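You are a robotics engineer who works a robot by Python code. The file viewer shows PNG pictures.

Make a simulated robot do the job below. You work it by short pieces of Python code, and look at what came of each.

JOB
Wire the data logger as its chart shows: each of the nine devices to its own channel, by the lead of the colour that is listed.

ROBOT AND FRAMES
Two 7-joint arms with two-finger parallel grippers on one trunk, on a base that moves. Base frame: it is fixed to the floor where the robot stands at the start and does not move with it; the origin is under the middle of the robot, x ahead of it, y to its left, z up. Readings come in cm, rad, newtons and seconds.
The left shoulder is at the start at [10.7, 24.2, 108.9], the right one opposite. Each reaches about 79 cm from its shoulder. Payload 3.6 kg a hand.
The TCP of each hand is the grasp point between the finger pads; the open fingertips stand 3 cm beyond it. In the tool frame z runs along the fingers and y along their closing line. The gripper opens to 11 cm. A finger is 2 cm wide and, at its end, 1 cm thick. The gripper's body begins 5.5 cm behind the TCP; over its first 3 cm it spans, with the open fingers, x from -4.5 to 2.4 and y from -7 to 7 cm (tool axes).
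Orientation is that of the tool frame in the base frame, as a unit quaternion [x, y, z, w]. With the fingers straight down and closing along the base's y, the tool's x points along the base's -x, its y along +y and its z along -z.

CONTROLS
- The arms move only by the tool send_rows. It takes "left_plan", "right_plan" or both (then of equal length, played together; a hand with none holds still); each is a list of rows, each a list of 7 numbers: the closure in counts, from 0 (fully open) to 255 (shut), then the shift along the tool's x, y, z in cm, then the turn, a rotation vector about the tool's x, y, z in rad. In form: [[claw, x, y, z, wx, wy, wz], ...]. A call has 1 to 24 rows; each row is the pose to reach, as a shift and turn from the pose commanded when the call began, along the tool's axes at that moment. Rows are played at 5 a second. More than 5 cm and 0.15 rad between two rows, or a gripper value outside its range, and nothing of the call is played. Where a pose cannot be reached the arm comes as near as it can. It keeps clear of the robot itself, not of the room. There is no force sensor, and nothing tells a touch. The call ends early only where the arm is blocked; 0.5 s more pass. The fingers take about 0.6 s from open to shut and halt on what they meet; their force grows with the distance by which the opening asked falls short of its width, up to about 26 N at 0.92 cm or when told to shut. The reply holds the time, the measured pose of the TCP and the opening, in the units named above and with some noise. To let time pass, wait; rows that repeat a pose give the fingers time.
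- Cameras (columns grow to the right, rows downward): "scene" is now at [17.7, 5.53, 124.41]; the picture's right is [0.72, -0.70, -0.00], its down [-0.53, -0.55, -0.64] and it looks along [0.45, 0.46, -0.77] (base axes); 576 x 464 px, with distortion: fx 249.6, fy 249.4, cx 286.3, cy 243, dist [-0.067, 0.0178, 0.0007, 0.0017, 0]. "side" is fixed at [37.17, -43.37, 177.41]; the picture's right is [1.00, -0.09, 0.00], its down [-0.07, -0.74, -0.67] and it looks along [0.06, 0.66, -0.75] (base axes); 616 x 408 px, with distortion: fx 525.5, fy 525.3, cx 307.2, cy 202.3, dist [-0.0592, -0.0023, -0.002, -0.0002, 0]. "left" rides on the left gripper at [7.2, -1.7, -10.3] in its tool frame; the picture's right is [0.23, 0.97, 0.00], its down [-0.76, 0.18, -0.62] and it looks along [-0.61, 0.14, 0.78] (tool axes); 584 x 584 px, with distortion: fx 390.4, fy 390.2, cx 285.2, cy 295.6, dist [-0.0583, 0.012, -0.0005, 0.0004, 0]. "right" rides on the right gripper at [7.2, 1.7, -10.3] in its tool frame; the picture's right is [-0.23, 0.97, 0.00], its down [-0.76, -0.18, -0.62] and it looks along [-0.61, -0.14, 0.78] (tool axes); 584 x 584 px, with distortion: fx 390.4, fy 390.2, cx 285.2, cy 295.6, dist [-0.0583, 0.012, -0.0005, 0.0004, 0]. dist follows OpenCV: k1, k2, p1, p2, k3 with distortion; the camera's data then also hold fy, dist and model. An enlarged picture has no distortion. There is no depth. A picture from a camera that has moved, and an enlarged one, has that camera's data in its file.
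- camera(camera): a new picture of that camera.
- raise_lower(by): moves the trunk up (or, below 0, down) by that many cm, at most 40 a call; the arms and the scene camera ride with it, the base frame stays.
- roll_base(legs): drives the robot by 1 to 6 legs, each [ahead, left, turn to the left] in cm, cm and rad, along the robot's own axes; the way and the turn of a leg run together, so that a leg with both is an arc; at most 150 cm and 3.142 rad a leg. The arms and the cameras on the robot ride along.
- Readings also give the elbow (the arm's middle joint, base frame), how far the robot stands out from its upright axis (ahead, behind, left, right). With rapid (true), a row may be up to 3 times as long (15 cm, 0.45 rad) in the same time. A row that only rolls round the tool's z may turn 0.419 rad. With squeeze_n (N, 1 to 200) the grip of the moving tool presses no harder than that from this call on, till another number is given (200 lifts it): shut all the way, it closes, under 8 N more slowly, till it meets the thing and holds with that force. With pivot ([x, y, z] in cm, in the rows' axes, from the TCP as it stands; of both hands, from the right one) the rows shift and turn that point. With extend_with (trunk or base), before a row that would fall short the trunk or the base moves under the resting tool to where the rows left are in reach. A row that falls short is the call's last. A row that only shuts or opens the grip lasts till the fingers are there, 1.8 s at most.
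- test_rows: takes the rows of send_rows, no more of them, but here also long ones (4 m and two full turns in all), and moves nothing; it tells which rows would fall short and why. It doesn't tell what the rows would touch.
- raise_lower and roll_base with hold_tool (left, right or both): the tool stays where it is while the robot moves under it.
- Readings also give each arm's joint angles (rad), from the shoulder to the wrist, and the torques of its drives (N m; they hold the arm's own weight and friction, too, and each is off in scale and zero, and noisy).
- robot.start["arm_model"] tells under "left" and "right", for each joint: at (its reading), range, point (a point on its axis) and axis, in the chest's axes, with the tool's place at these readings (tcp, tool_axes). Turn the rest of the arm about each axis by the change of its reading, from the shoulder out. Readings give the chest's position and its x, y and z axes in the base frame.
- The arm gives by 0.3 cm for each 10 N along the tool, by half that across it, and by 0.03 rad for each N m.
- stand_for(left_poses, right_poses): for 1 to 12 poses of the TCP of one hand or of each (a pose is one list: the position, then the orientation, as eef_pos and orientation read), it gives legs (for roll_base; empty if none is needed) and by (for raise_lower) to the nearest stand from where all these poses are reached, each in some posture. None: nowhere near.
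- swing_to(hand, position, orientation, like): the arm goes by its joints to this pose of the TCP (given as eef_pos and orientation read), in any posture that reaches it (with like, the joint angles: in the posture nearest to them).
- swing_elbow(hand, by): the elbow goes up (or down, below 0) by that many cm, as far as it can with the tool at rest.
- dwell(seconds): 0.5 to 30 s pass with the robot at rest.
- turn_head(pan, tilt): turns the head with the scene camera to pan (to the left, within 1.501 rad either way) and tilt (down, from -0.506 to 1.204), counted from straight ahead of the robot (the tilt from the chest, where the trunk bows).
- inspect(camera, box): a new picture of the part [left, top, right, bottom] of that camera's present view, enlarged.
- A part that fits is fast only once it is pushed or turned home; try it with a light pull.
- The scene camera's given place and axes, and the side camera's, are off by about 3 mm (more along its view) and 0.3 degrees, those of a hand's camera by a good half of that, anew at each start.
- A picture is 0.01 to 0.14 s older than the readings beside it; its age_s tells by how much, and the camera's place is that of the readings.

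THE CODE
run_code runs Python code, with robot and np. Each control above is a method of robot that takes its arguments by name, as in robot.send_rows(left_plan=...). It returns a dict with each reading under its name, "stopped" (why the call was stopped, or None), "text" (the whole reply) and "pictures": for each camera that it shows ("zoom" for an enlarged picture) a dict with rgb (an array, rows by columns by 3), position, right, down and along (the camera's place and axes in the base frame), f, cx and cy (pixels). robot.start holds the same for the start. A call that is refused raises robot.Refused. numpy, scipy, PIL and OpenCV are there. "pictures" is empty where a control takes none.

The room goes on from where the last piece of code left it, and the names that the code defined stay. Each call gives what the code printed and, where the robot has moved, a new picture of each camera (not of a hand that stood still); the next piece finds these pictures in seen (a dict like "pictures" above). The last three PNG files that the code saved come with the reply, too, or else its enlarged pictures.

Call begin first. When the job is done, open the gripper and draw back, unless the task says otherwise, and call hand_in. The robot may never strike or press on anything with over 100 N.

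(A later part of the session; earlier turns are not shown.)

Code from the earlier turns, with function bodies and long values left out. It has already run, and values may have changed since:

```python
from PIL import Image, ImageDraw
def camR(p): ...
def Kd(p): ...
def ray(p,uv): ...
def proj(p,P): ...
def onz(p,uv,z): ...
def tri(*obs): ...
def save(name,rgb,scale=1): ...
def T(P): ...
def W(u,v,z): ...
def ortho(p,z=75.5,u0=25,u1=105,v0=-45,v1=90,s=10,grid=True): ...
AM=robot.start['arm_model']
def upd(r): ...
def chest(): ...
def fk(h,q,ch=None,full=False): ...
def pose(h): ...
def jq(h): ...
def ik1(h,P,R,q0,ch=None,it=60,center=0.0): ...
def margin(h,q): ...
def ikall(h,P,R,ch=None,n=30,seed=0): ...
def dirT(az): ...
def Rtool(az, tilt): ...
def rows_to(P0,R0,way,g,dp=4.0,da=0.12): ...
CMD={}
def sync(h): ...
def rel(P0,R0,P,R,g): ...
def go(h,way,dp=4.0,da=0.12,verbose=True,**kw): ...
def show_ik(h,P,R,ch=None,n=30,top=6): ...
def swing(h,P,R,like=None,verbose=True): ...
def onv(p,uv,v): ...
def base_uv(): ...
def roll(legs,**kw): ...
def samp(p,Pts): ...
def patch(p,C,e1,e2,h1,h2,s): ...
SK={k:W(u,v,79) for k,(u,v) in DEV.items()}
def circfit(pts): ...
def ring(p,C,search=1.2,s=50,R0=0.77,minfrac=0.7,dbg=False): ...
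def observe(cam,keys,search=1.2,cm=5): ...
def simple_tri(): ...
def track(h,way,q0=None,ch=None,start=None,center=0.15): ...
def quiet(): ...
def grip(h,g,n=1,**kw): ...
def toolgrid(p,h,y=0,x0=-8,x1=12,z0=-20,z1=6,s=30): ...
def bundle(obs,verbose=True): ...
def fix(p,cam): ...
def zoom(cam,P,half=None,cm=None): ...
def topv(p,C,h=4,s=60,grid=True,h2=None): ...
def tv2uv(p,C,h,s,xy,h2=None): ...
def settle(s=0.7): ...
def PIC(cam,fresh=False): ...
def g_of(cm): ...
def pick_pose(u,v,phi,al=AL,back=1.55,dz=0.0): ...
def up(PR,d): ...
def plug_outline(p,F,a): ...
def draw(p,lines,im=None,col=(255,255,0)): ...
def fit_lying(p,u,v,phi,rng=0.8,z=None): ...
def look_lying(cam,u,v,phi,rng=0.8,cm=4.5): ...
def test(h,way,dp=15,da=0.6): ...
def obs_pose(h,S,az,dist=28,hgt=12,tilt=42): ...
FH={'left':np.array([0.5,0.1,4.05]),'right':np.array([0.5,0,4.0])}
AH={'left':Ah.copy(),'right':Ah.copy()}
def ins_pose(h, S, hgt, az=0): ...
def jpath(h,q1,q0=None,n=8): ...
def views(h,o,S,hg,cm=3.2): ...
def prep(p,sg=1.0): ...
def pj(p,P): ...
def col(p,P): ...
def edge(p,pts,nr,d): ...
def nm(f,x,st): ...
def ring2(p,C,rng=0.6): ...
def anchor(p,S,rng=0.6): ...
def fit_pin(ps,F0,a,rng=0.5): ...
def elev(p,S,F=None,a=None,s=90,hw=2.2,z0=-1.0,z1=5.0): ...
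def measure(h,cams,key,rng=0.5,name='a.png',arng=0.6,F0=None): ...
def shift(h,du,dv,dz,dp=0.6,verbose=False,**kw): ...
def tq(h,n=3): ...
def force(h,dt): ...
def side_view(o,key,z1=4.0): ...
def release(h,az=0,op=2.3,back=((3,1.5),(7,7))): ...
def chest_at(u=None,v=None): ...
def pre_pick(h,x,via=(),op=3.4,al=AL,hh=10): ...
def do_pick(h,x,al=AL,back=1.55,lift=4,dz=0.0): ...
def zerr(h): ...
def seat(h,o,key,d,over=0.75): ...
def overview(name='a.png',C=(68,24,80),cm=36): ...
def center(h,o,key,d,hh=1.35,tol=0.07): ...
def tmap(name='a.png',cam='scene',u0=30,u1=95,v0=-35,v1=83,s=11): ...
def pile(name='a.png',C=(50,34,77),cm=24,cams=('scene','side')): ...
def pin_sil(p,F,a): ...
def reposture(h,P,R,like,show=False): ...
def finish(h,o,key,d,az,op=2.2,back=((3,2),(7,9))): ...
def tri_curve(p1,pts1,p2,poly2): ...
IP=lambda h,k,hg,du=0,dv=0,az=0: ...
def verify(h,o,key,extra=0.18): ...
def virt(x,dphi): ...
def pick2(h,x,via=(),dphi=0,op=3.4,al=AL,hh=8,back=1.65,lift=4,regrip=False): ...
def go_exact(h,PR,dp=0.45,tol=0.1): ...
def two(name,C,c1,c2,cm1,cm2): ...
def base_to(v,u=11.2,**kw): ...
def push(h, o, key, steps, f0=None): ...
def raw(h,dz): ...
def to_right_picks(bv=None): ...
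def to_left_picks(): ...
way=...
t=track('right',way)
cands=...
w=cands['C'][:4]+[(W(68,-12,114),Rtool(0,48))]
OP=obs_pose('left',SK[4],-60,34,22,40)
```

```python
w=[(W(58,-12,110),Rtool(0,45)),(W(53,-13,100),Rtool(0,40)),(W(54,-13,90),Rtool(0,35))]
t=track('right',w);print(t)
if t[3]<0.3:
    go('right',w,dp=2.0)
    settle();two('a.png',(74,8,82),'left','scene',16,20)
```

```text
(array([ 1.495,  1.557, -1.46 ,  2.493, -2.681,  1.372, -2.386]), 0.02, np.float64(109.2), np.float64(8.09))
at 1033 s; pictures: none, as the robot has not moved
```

```python
w=[(W(62,-12,110),Rtool(0,35)),(W(57,-14,100),Rtool(0,15)),(W(56,-14,89),Rtool(0,10))]
t=track('right',w);print(t)
if t[3]<0.3:
    go('right',w,dp=2.0)
    settle();two('a.png',(74,8,82),'left','scene',16,20)
```

```text
(array([ 1.946,  1.334, -1.805,  2.2  , -2.224,  1.626, -2.74 ]), 0.13, np.float64(110.6), np.float64(0.0))
right at [ 55.88  -14.015  88.84 ] err [-0.12  -0.015 -0.16 ] 0.003 gap 1.17 q [ 2.238  1.302 -2.166  2.197 -2.154  1.489 -2.67 ]
at 1037 s; pictures: scene, right, side, a.png
```

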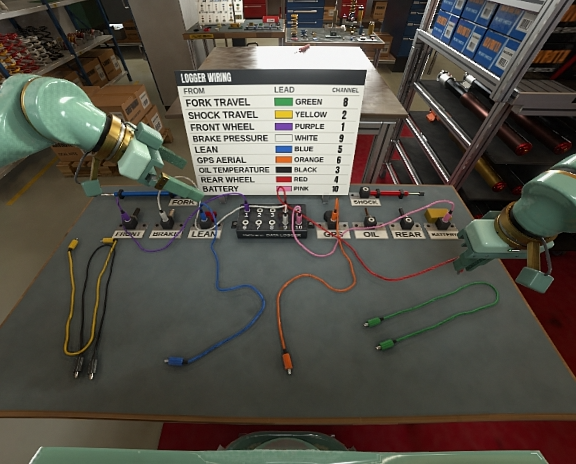

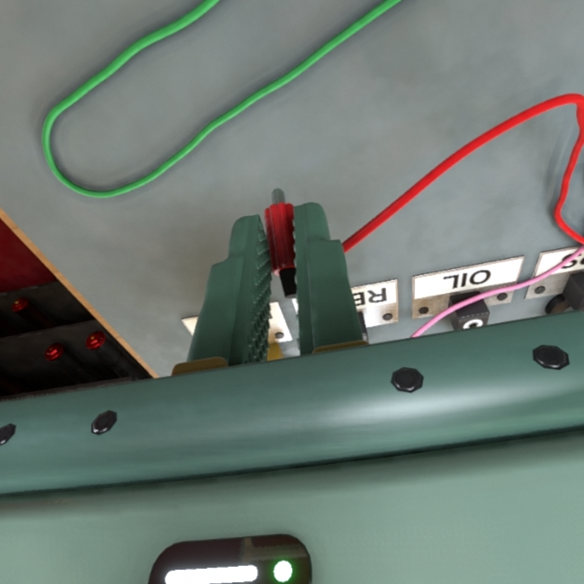

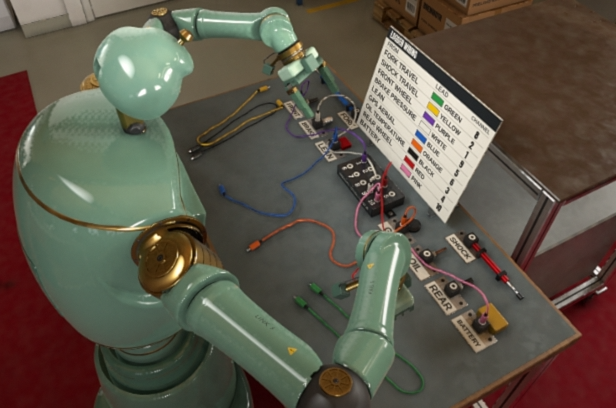

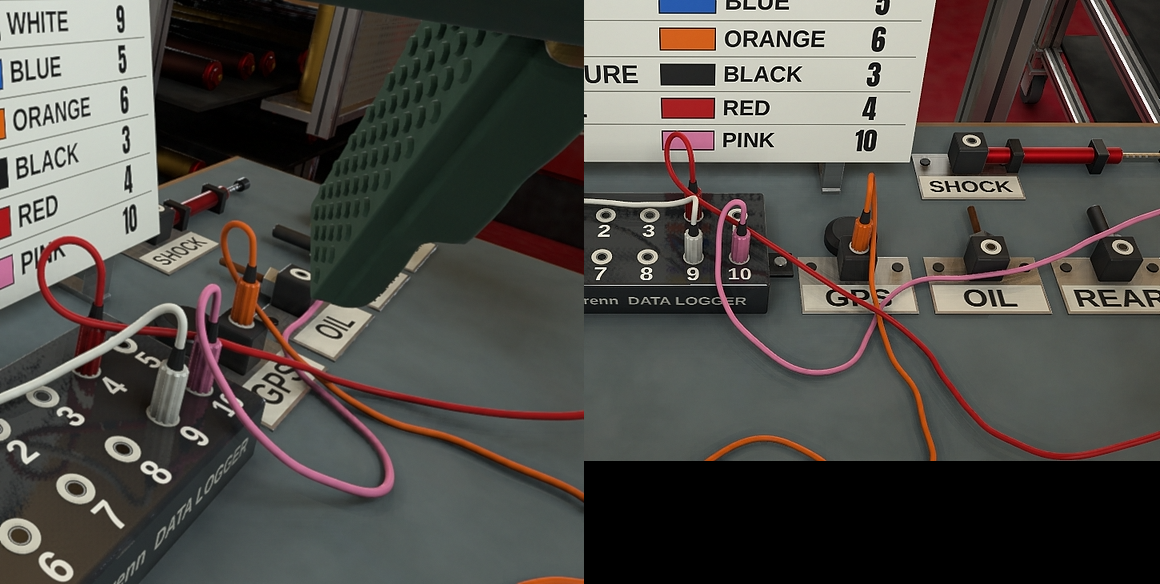

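```python
w=[(W(61,-13,90),Rtool(0,22)),IP('right','REAR',6,du=-6)]
t=track('right',w);print(t)
OP=obs_pose('left',SK['REAR'],-70,31,18,40);t2=track('left',[up(OP,4),OP]);print(T(OP[0]),t2)
if t[3]<0.3 and t2[3]<0.3:
    go('right',w,dp=1.5)
    go('left',[up(OP,4),OP])
    settle();two('a.png',T(SK['REAR'])+[-1,0,3],'left','right',7,7)
```

```text
(array([ 1.871,  1.166, -1.856,  2.024, -2.512,  1.18 , -2.386]), 0.33, np.float64(110.3), np.float64(0.0))
[71.049  6.162 93.568] (array([ 1.577,  0.022, -1.284,  1.216, -2.159,  1.239,  2.694]), 0.27, np.float64(103.9), np.float64(0.0))
right at [ 68.037 -12.127  88.46 ] err [ 0.023  0.018 -0.024] 0.004 gap 1.17 q [ 2.07   1.126 -2.107  2.03  -2.484  1.087 -2.269]
left at [71.047  6.301 93.68 ] err [-0.002  0.139  0.112] 0.007 gap 10.96 q [ 1.7    0.058 -1.471  1.239 -1.953  1.08   2.789]
at 1043 s; pictures: scene, right, left, side, a.png
```

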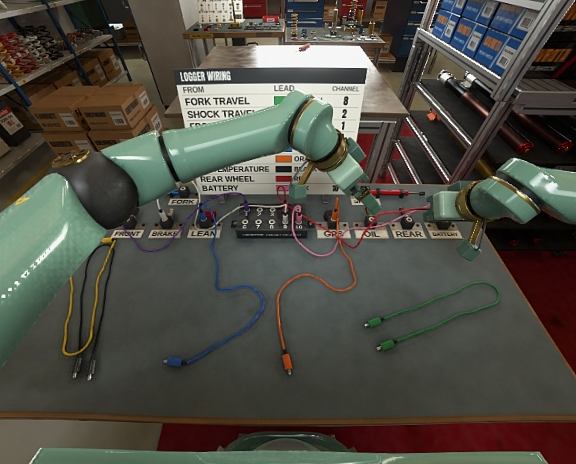

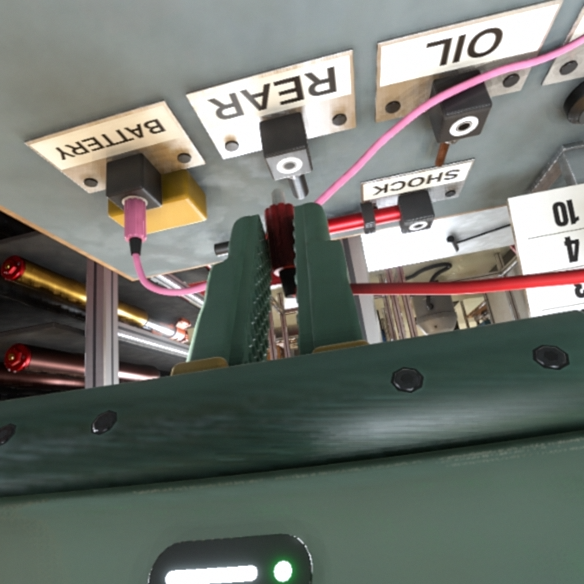

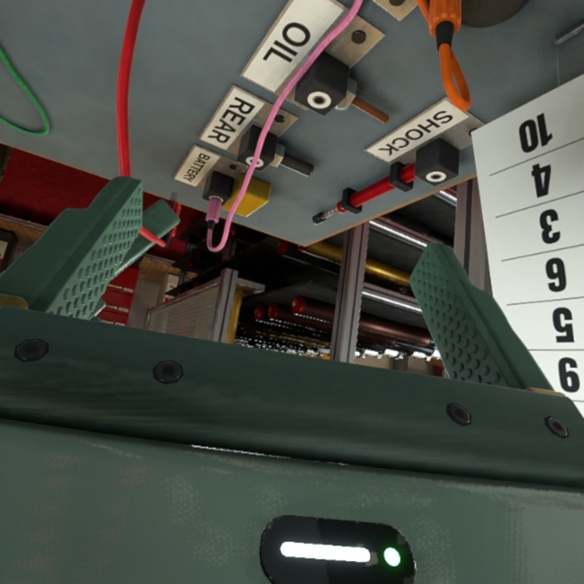

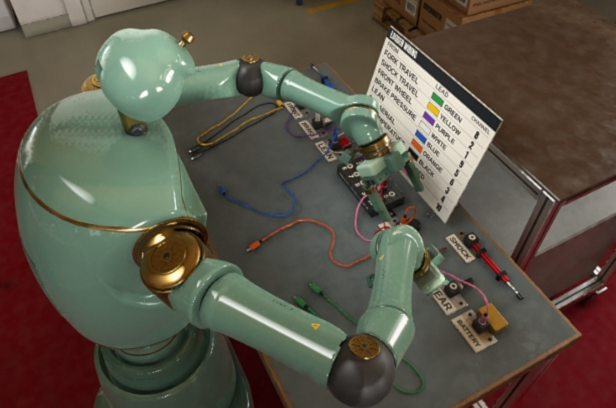

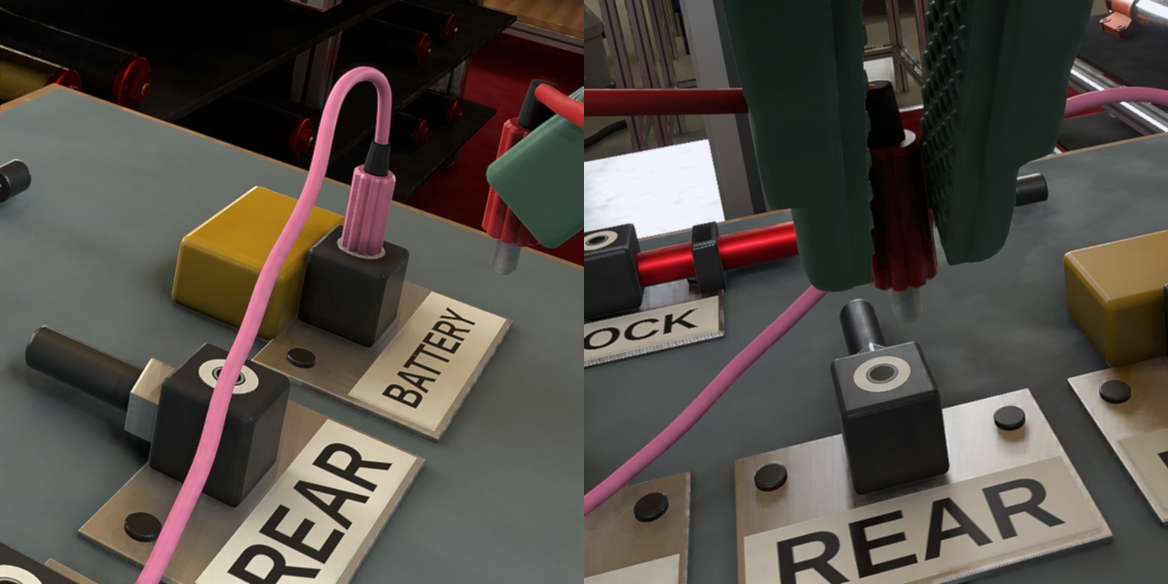

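```python
go('right',[IP('right','REAR',2.0,du=-4),IP('right','REAR',1.7,du=-2.5)],dp=1.0)
go('right',[IP('right','REAR',1.7,du=0.4),IP('right','REAR',1.8)],dp=0.5)
d=measure('right',['right','left'],'REAR')
two('b.png',T(SK['REAR'])+[0,0,2],'left','right',5,5)
```

```text
right at [ 71.3   -12.111  84.2  ] err [-0.214  0.034  0.016] 0.003 gap 1.17 q [ 1.965  1.018 -2.115  1.855 -2.48   0.955 -2.21 ]
right at [ 73.981 -12.125  84.25 ] err [-0.032  0.021 -0.034] 0.003 gap 1.17 q [ 1.95   0.956 -2.096  1.742 -2.402  0.915 -2.262]
offset [ 0.06 -0.17  1.98] score 1.38 model [-0.02  0.    1.75] anch [(array([-0.01, -0.11,  0.  ]), np.float64(0.993), np.float64(1.86)), (array([-0.15,  0.1 ,  0.  ]), np.float64(1.007), np.float64(2.32))]
at 1047 s; pictures: scene, right, side, a.png, b.png
```

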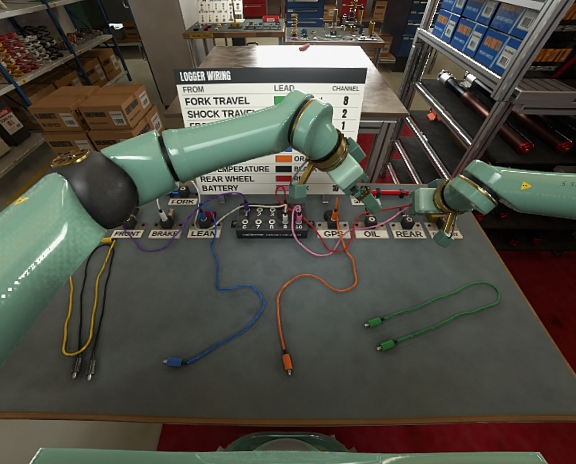

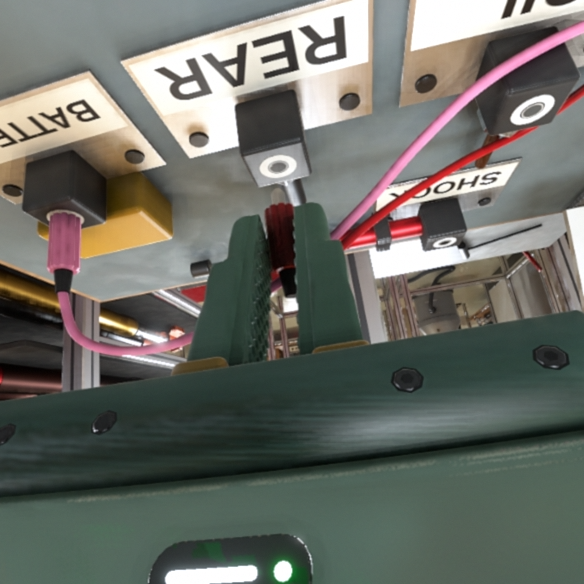

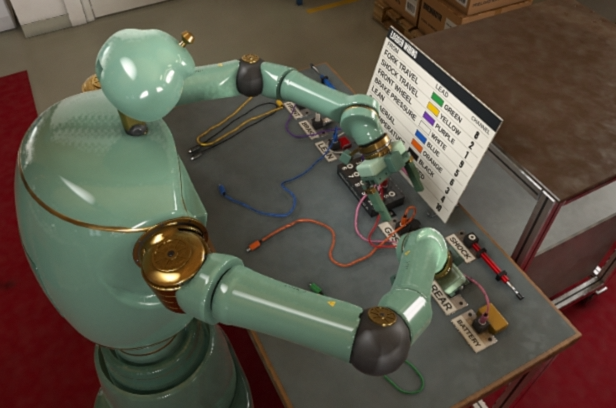

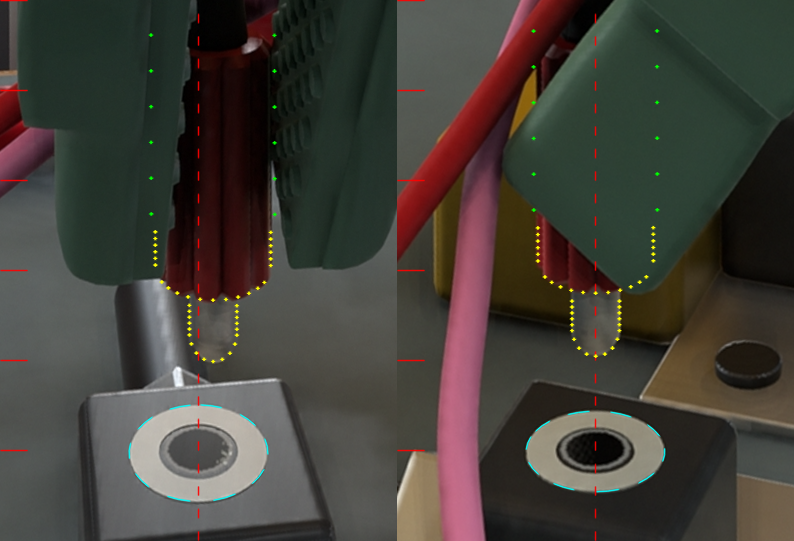

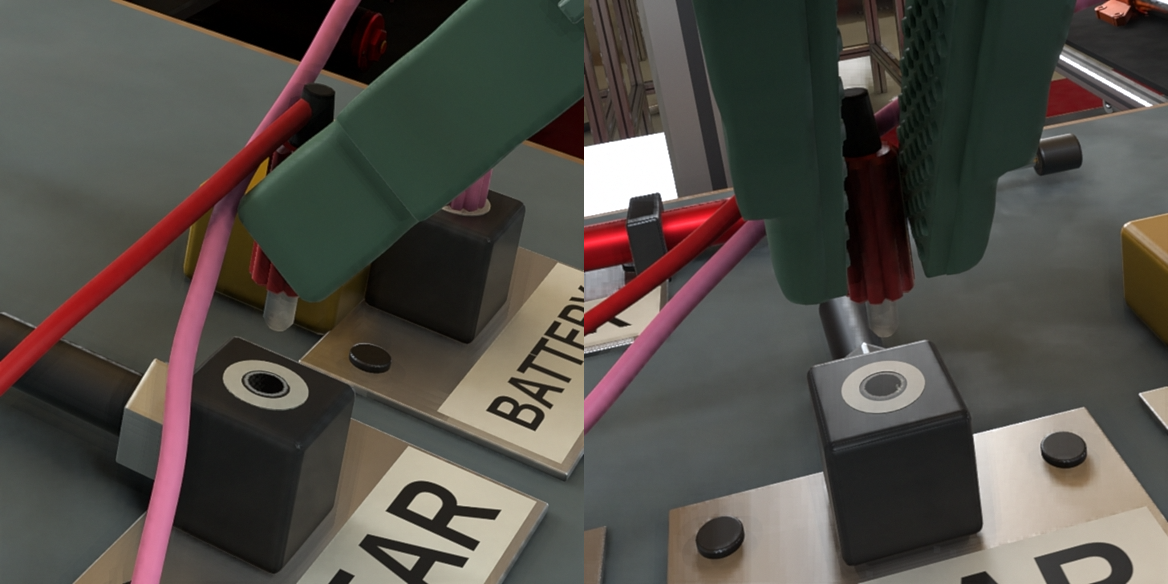

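```python
ok=finish('right','left','REAR',d,0,op=2.4);print(ok)
```

```text
offset [-0.04 -0.01  1.32] score 1.35 model [-0.07  0.2   1.2 ] anch [(array([ 0.09, -0.18,  0.  ]), np.float64(0.979), np.float64(1.52)), (array([-0.15,  0.1 ,  0.  ]), np.float64(1.008), np.float64(2.02))]
 asked 0.45 face at 0.49 gap 1.17
 asked -0.55 face at -0.04 gap 1.17
 asked -0.75 face at -0.04 gap 1.17
 asked 0.20 face at -0.01 gap 1.17
SEATED
right grip 198 gap 2.47
right at [ 67.209 -11.855  91.34 ] err [ 0.221  0.112 -0.02 ] 0.005 gap 2.47 q [ 2.173  1.159 -2.114  2.089 -2.429  1.161 -2.328]
True
at 1059 s; pictures: scene, right, side, b.png, a.png
```

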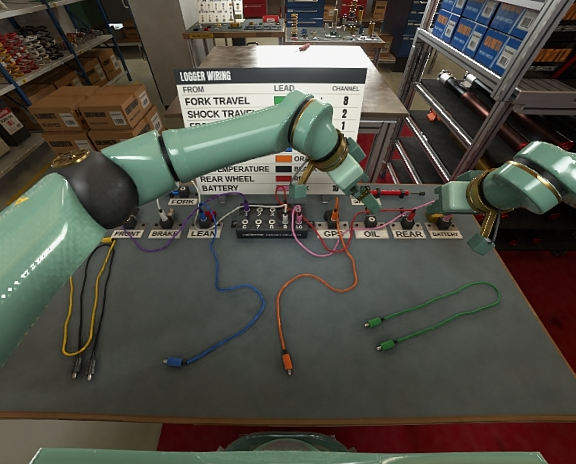

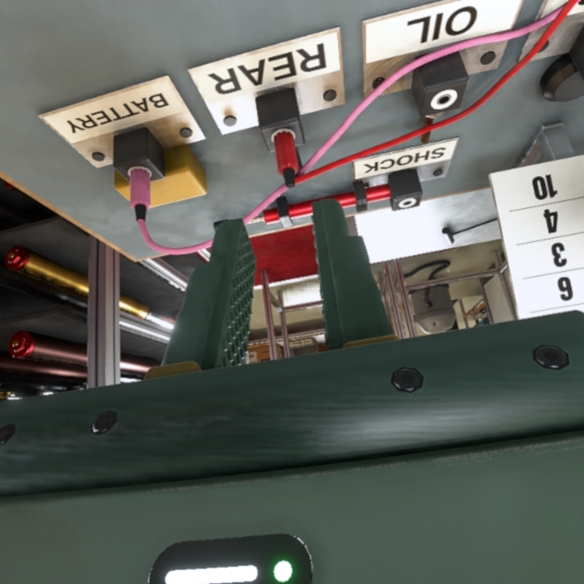

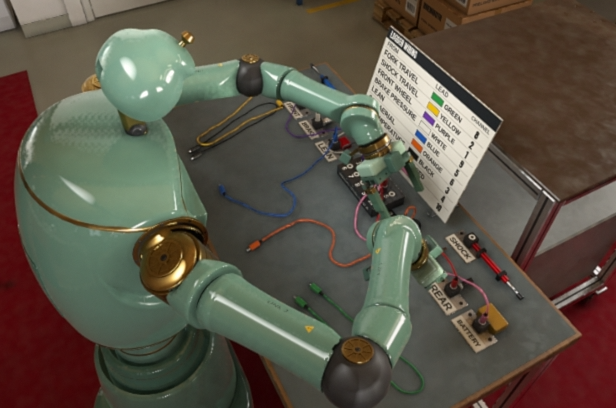

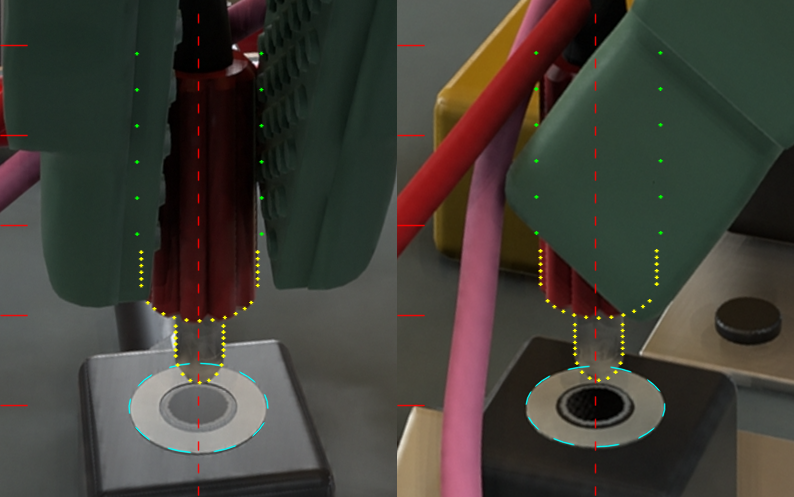

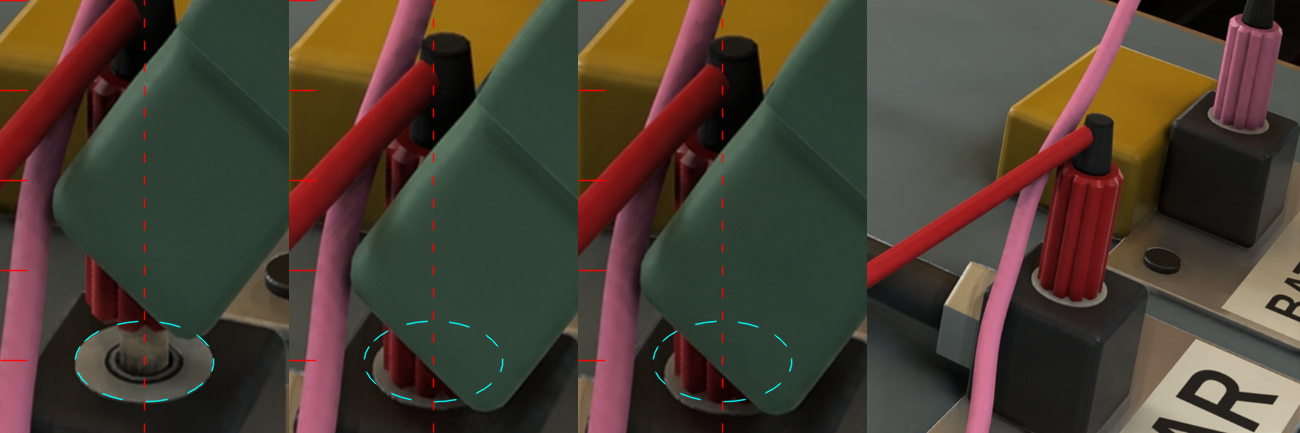

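```python
go('left',[(W(66,16,102),Rtool(-70,30)),(W(60,46,106),Rtool(-75,15))],verbose=False)
to_left_picks()
go('left',(W(58,58,106),Rtool(50,0)),verbose=False)
tmap()
two('b.png',(53,66,76.5),'scene','side',19,22)
```

```text
right grip 0 gap 10.99
goal [ 2.157  1.291 -1.563  1.797 -1.991  2.173  1.563] 0.0 margin 0.69
tcp range [ 58. -18. 104.] [ 59. -10. 105.]
right at [ 58.071 -18.005 104.96 ] err [ 0.071 -0.02  -0.04 ] 0.004 q [ 2.117  1.297 -1.518  1.803 -2.009  2.185  1.562] t 1068.6
goal [ 2.287  1.015 -1.777  1.952 -1.952  2.054 -2.212] 0.0 margin 0.56
tcp range [ 58.  48. 103.] [ 60.  54. 105.]
left at [ 57.905  48.069 103.04 ] err [-0.095  0.055  0.04 ] 0.008 q [ 2.307  1.016 -1.789  1.957 -1.939  2.049 -2.206] t 1074.8
at 1076 s; pictures: scene, right, left, side, a.png, b.png
```

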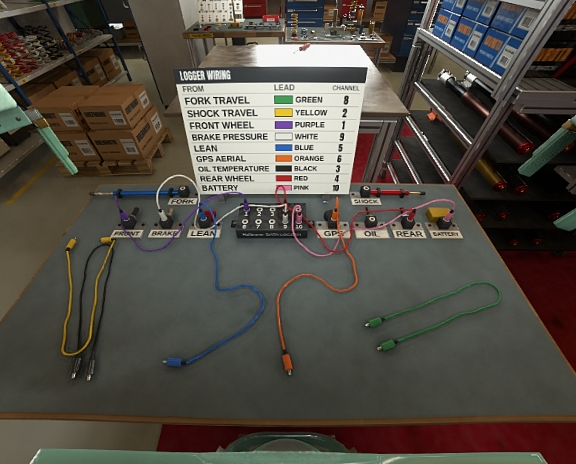

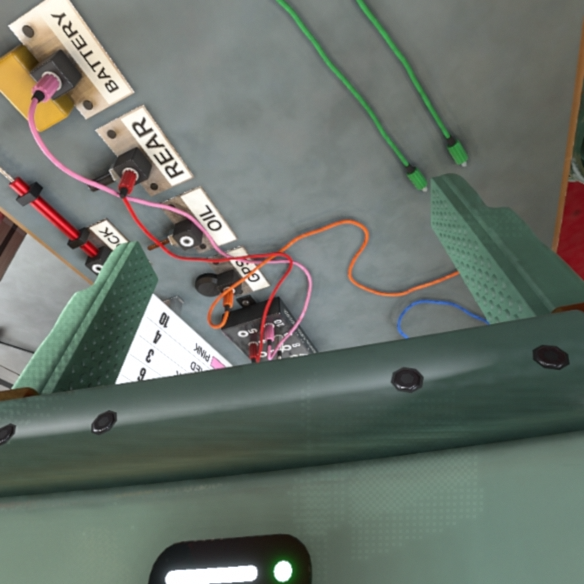

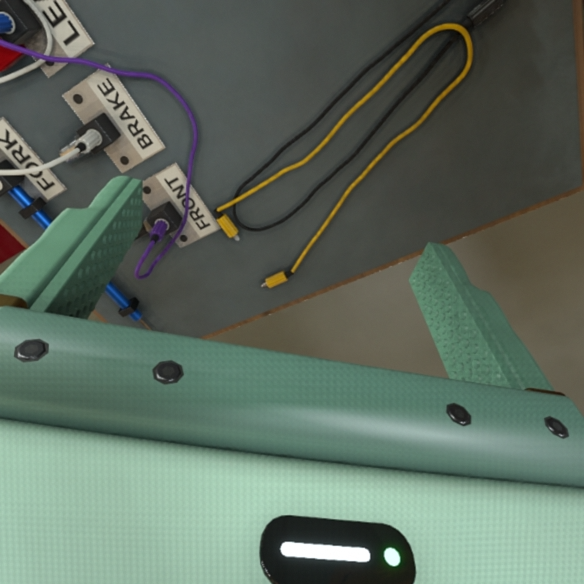

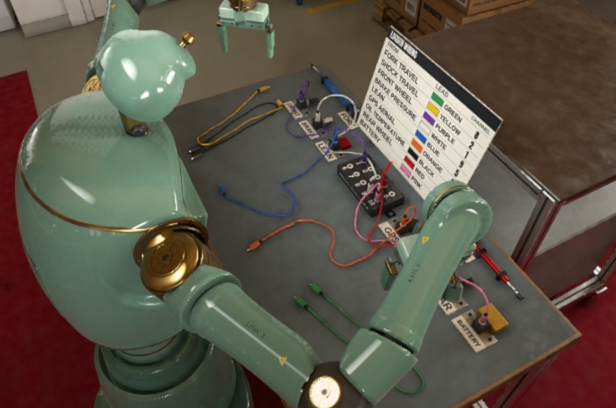

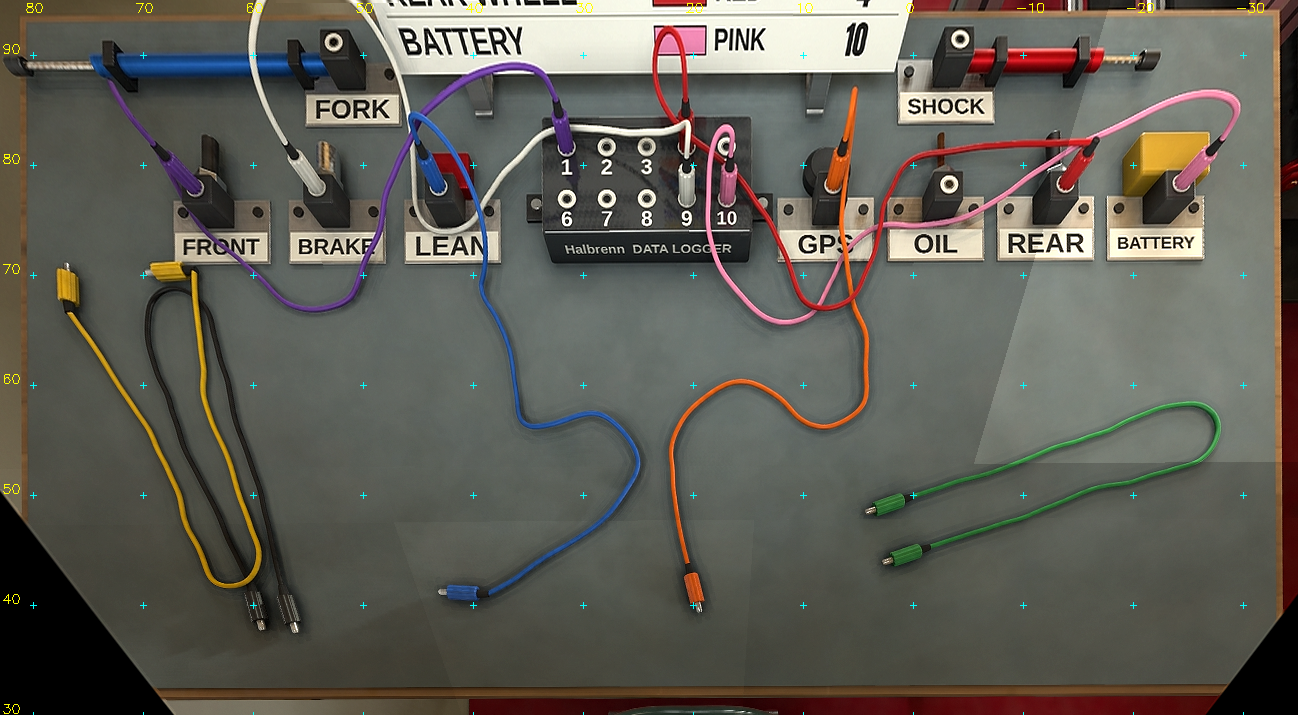

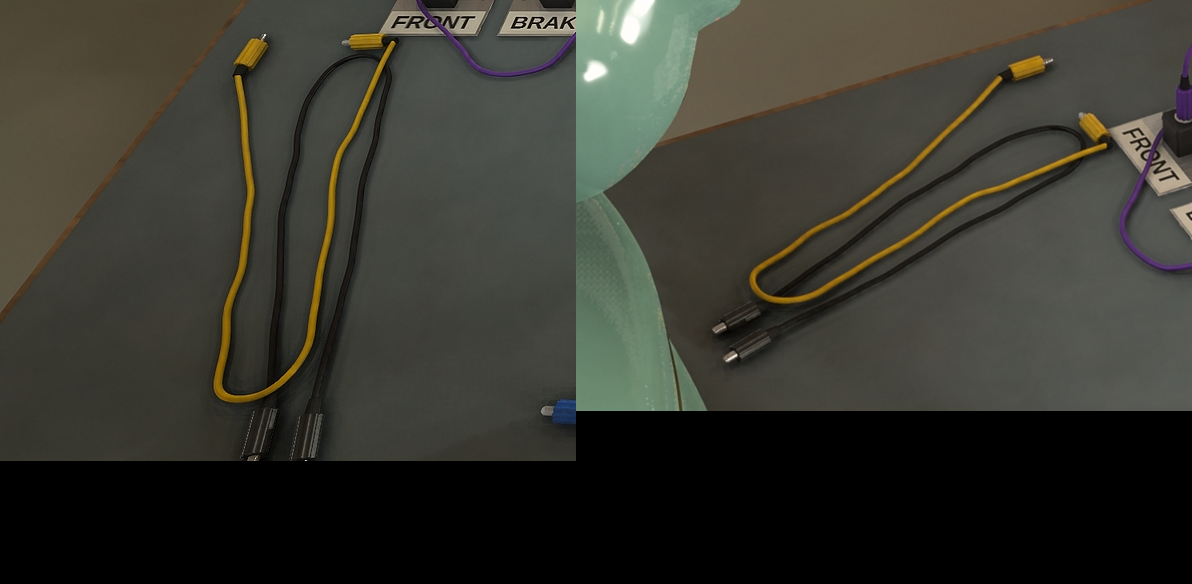

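```python
x,im=look_lying('scene',38.3,56.3,-163,1.0);save('a.png',im)
PR=pick_pose(*x,back=1.65)
for bv in (20,10):
    ch=chest_at(v=bv);st=(CMD['left'][0]+W(0,bv-20,0),CMD['left'][1])
    print(bv,track('left',[(W(48,58,98),Rtool(25,-35)),up(PR,8),PR],ch=ch,start=st))
    for dphi in (13,):
        P2=pick_pose(*virt(x,dphi),back=1.65);print('  dphi',track('left',[(W(48,58,98),Rtool(35,-35)),up(P2,8),P2],ch=ch,start=st))
print(AM['left']['range'])
```

```text
scene plug [  38.21   55.8  -162.74]
20 (array([ 1.698,  1.178, -2.105,  1.717, -1.708,  2.029, -2.982]), 0.02, np.float64(106.6), np.float64(5.02))
  dphi (array([ 1.441,  1.294, -1.788,  1.7  , -1.682,  2.026, -2.982]), 0.02, np.float64(105.0), np.float64(0.99))
10 (array([ 1.977,  1.168, -2.536,  1.468, -1.674,  2.058, -2.982]), 0.02, np.float64(109.5), np.float64(20.93))
  dphi (array([ 1.829,  1.285, -2.311,  1.409, -1.673,  2.122, -2.982]), 0.02, np.float64(107.9), np.float64(15.99))
[[-1.15192, 2.96706], [-0.40143, 2.56563], [-2.56563, 2.56563], [0.03491, 2.51327], [-2.86234, 2.86234], [-2.86234, 2.86234], [-3.00197, 3.00197]]
at 1076 s; pictures: a.png
```

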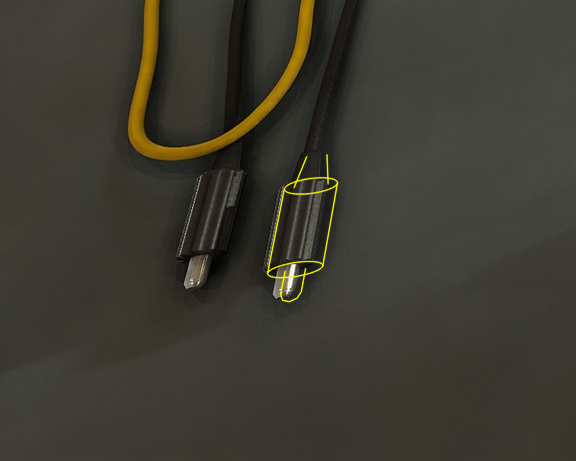

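```python
x=np.array([38.3,56.0,-163.])
PR=pick_pose(*x,back=1.65)
for bv in (28,34,40,46):
    ch=chest_at(v=bv);st=(CMD['left'][0]+W(0,bv-20,0),CMD['left'][1])
    print(bv,track('left',[(W(48,60,98),Rtool(30,-45)),up(PR,8),PR],ch=ch,start=st))
```

```text
28 (array([ 1.484,  1.082, -1.828,  1.828, -1.695,  1.974, -2.85 ]), 0.15, np.float64(103.4), np.float64(0.0))
34 (array([ 1.422,  0.961, -1.75 ,  1.871, -1.647,  1.885, -2.648]), 0.35, np.float64(101.5), np.float64(0.0))
40 (array([ 1.388,  0.816, -1.705,  1.873, -1.607,  1.801, -2.47 ]), 0.48, np.float64(99.6), np.float64(0.0))
46 (array([ 1.372,  0.653, -1.684,  1.836, -1.574,  1.724, -2.322]), 0.51, np.float64(98.1), np.float64(0.0))
at 1076 s; pictures: none, as the robot has not moved
```

```python
base_to(36)
x=pre_pick('left',x,via=[(W(48,62,98),Rtool(30,-45))],op=2.7,hh=8)
def bright(name,g=0.55):
    a=np.array(Image.open(name).convert('RGB')).astype(float)/255;save(name,(a**g*255).astype(np.uint8))
bright('a.png')
```

```text
base (array([11.185, 36.027]), np.float64(0.004935746031829558)) t 1078.2
track (array([ 1.41 ,  0.912, -1.731,  1.872, -1.635,  1.864, -2.591]), 0.41, np.float64(100.8), np.float64(0.0))
left grip 191 gap 2.75
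left at [41.755 57.168 81.3  ] err [0.171 0.164 0.26 ] 0.004 gap 2.75 q [ 1.66   0.908 -1.967  1.923 -1.454  1.759 -2.58 ]
left plug [  38.4    56.04 -162.62]
at 1083 s; pictures: scene, right, left, side, a.png
```

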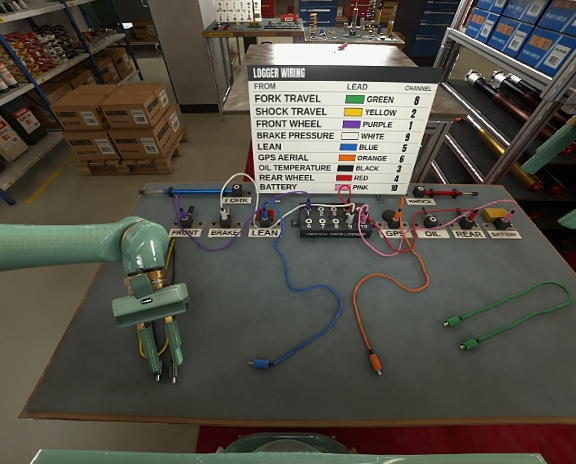

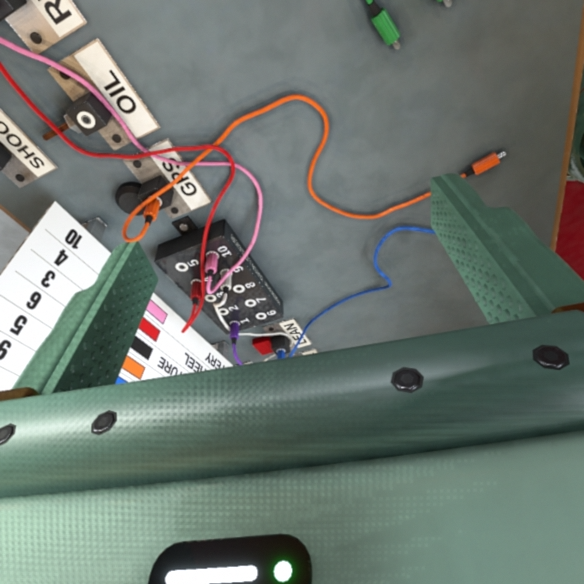

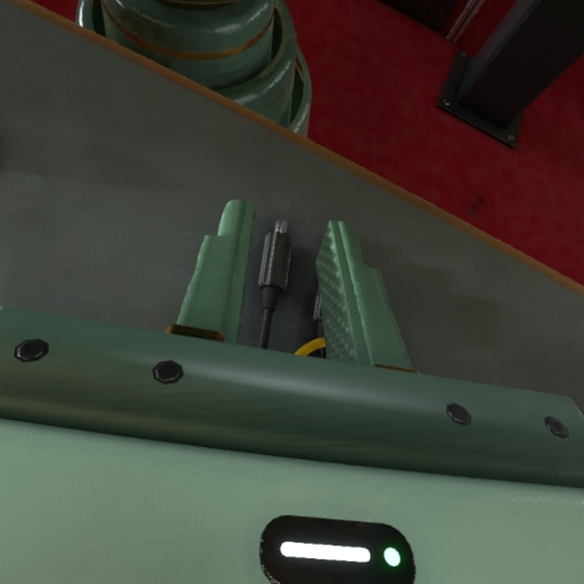

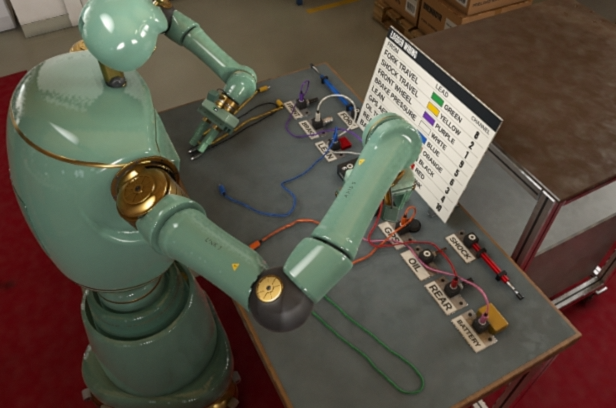

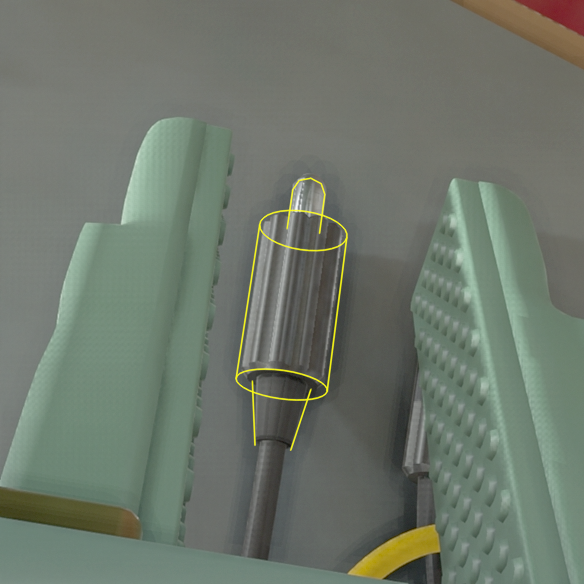

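```python
def take(h,x,back=1.65,lift=4,al=35,dphi=0,refit=True):
    PR=pick_pose(*virt(x,dphi),al=al,back=back)
    go(h,up(PR,0.9),dp=1,verbose=False);im=None
    x2,im=look_lying(h,*x,rng=0.4)
    if refit: x=x2
    PR=pick_pose(*virt(x,dphi),al=al,back=back)
    go_exact(h,PR)
    if dphi:
        for cm in(1.9,1.5): grip(h,g_of(cm))
    grip(h,255,n=2)
    go(h,up(CMD[h],lift),dp=1.0)
    a=np.radians(al);AH[h]=np.array([np.sin(a),0,np.cos(a)])
    FH[h]=np.array([-1,0,3.])+(back+0.12)*AH[h]+0.65*np.array([np.cos(a),0,-np.sin(a)])
    settle();P,R=pose(h);z1=zoom(h,P+R@(FH[h]-1.2*AH[h]),cm=3.5)
    save('a.png',np.hstack([im,draw(z1,plug_outline(z1,P+R@FH[h],R@AH[h]))]),0.8)
    return PR
grip('left',g_of(2.3))
PR=take('left',x);bright('a.png')
```

```text
left grip 201 gap 2.33
left plug [  38.5    56.17 -163.43]
left exact err [-0.11  0.06 -0.05]
left grip 255 gap 1.17
left at [41.744 57.14  82.49 ] err [0.183 0.008 0.13 ] 0.004 gap 1.17 q [ 1.67   0.909 -1.957  1.934 -1.457  1.782 -2.58 ]
at 1092 s; pictures: scene, left, side, a.png
```

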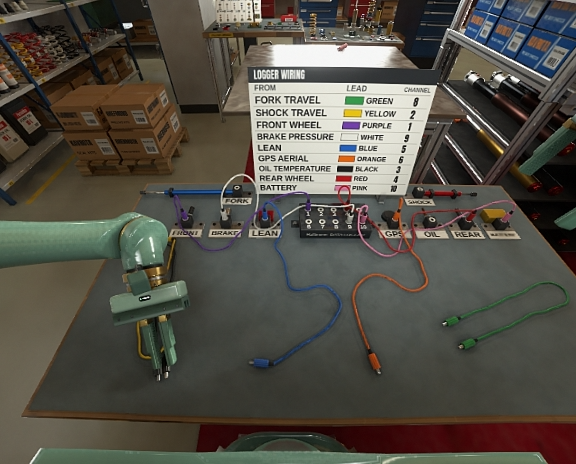

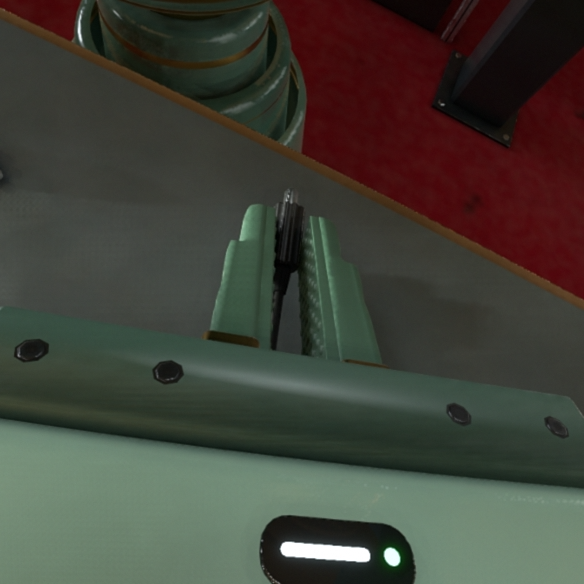

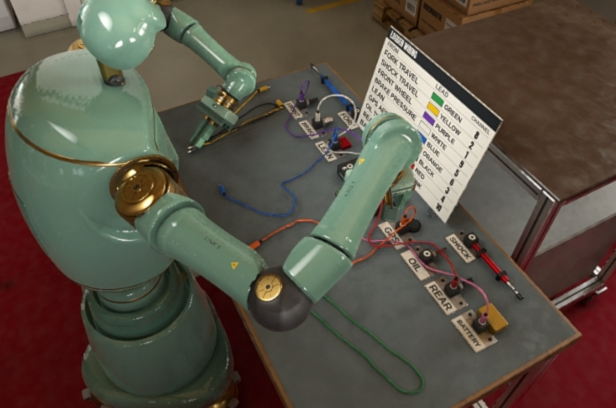

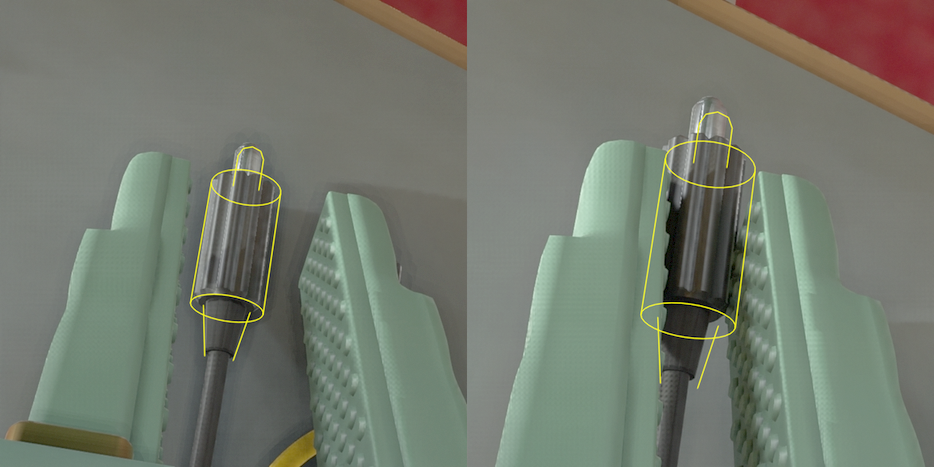

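```python
way=[(W(45,54,92),Rtool(35,-60)),(W(52,53,105),Rtool(70,-70)),(W(57,55,118),Rtool(100,-82))]
t=track('left',way);print(t)
if t[3]<0.3:
    go('left',way,dp=1.5)
    settle();two('a.png',(54,64,80),'scene','side',19,22)
```

```text
(array([ 1.588,  1.282, -0.938,  2.032, -0.756,  0.971, -1.102]), 0.48, np.float64(105.0), np.float64(0.0))
left at [ 57.007  55.097 118.32 ] err [0.007 0.097 0.32 ] 0.003 gap 1.17 q [ 2.005  1.328 -1.426  2.033 -0.559  0.911 -1.248]
at 1099 s; pictures: scene, left, side, a.png
```

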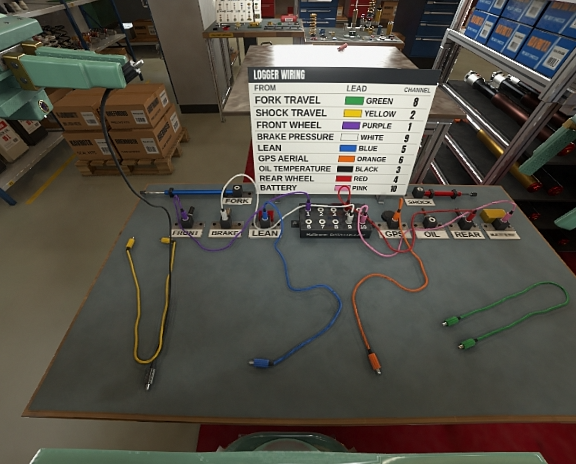

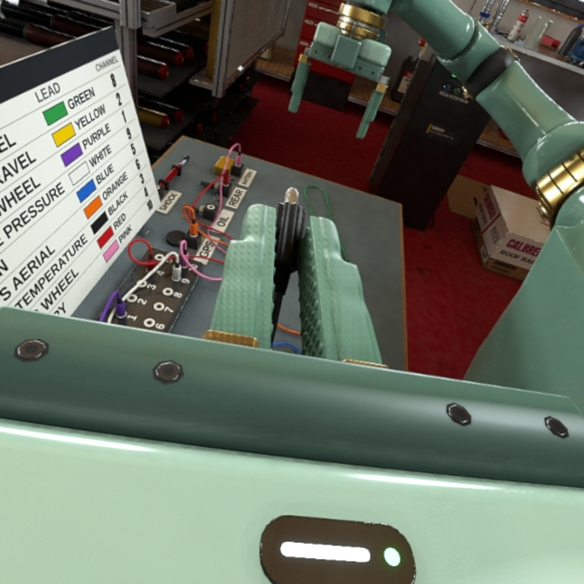

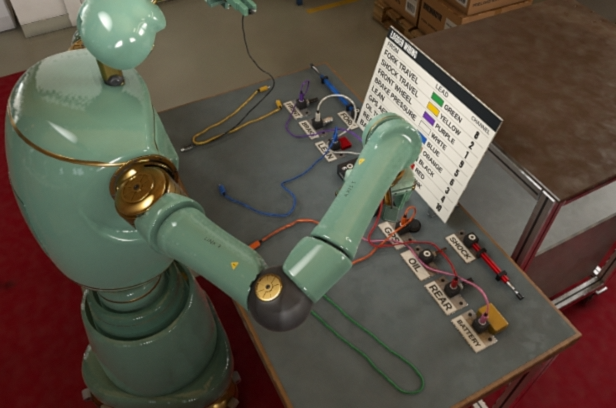

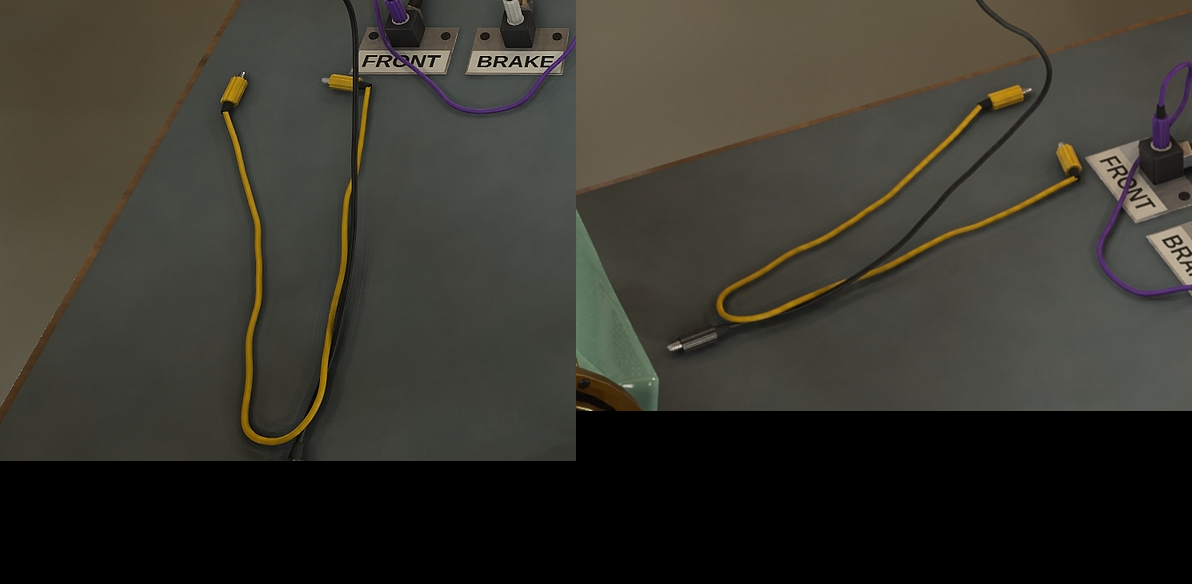

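```python
way=[(W(59,52,132),Rtool(112,-86)),(W(59,50,147),Rtool(120,-88))]
t=track('left',way);print(t)
if t[3]<0.3:
    go('left',way,dp=1.0)
    robot.dwell(seconds=4)
    settle();two('a.png',(54,58,82),'scene','side',19,22)
```

```text
(array([ 2.39 ,  0.786, -1.025,  1.516, -1.395,  1.104, -0.225]), 0.49, np.float64(112.8), np.float64(0.0))
left at [ 59.143  49.903 147.19 ] err [ 0.143 -0.097  0.19 ] 0.002 gap 1.17 q [ 2.728  0.85  -1.543  1.511 -0.925  0.862 -0.368]
at 1112 s; pictures: scene, left, side, a.png
```

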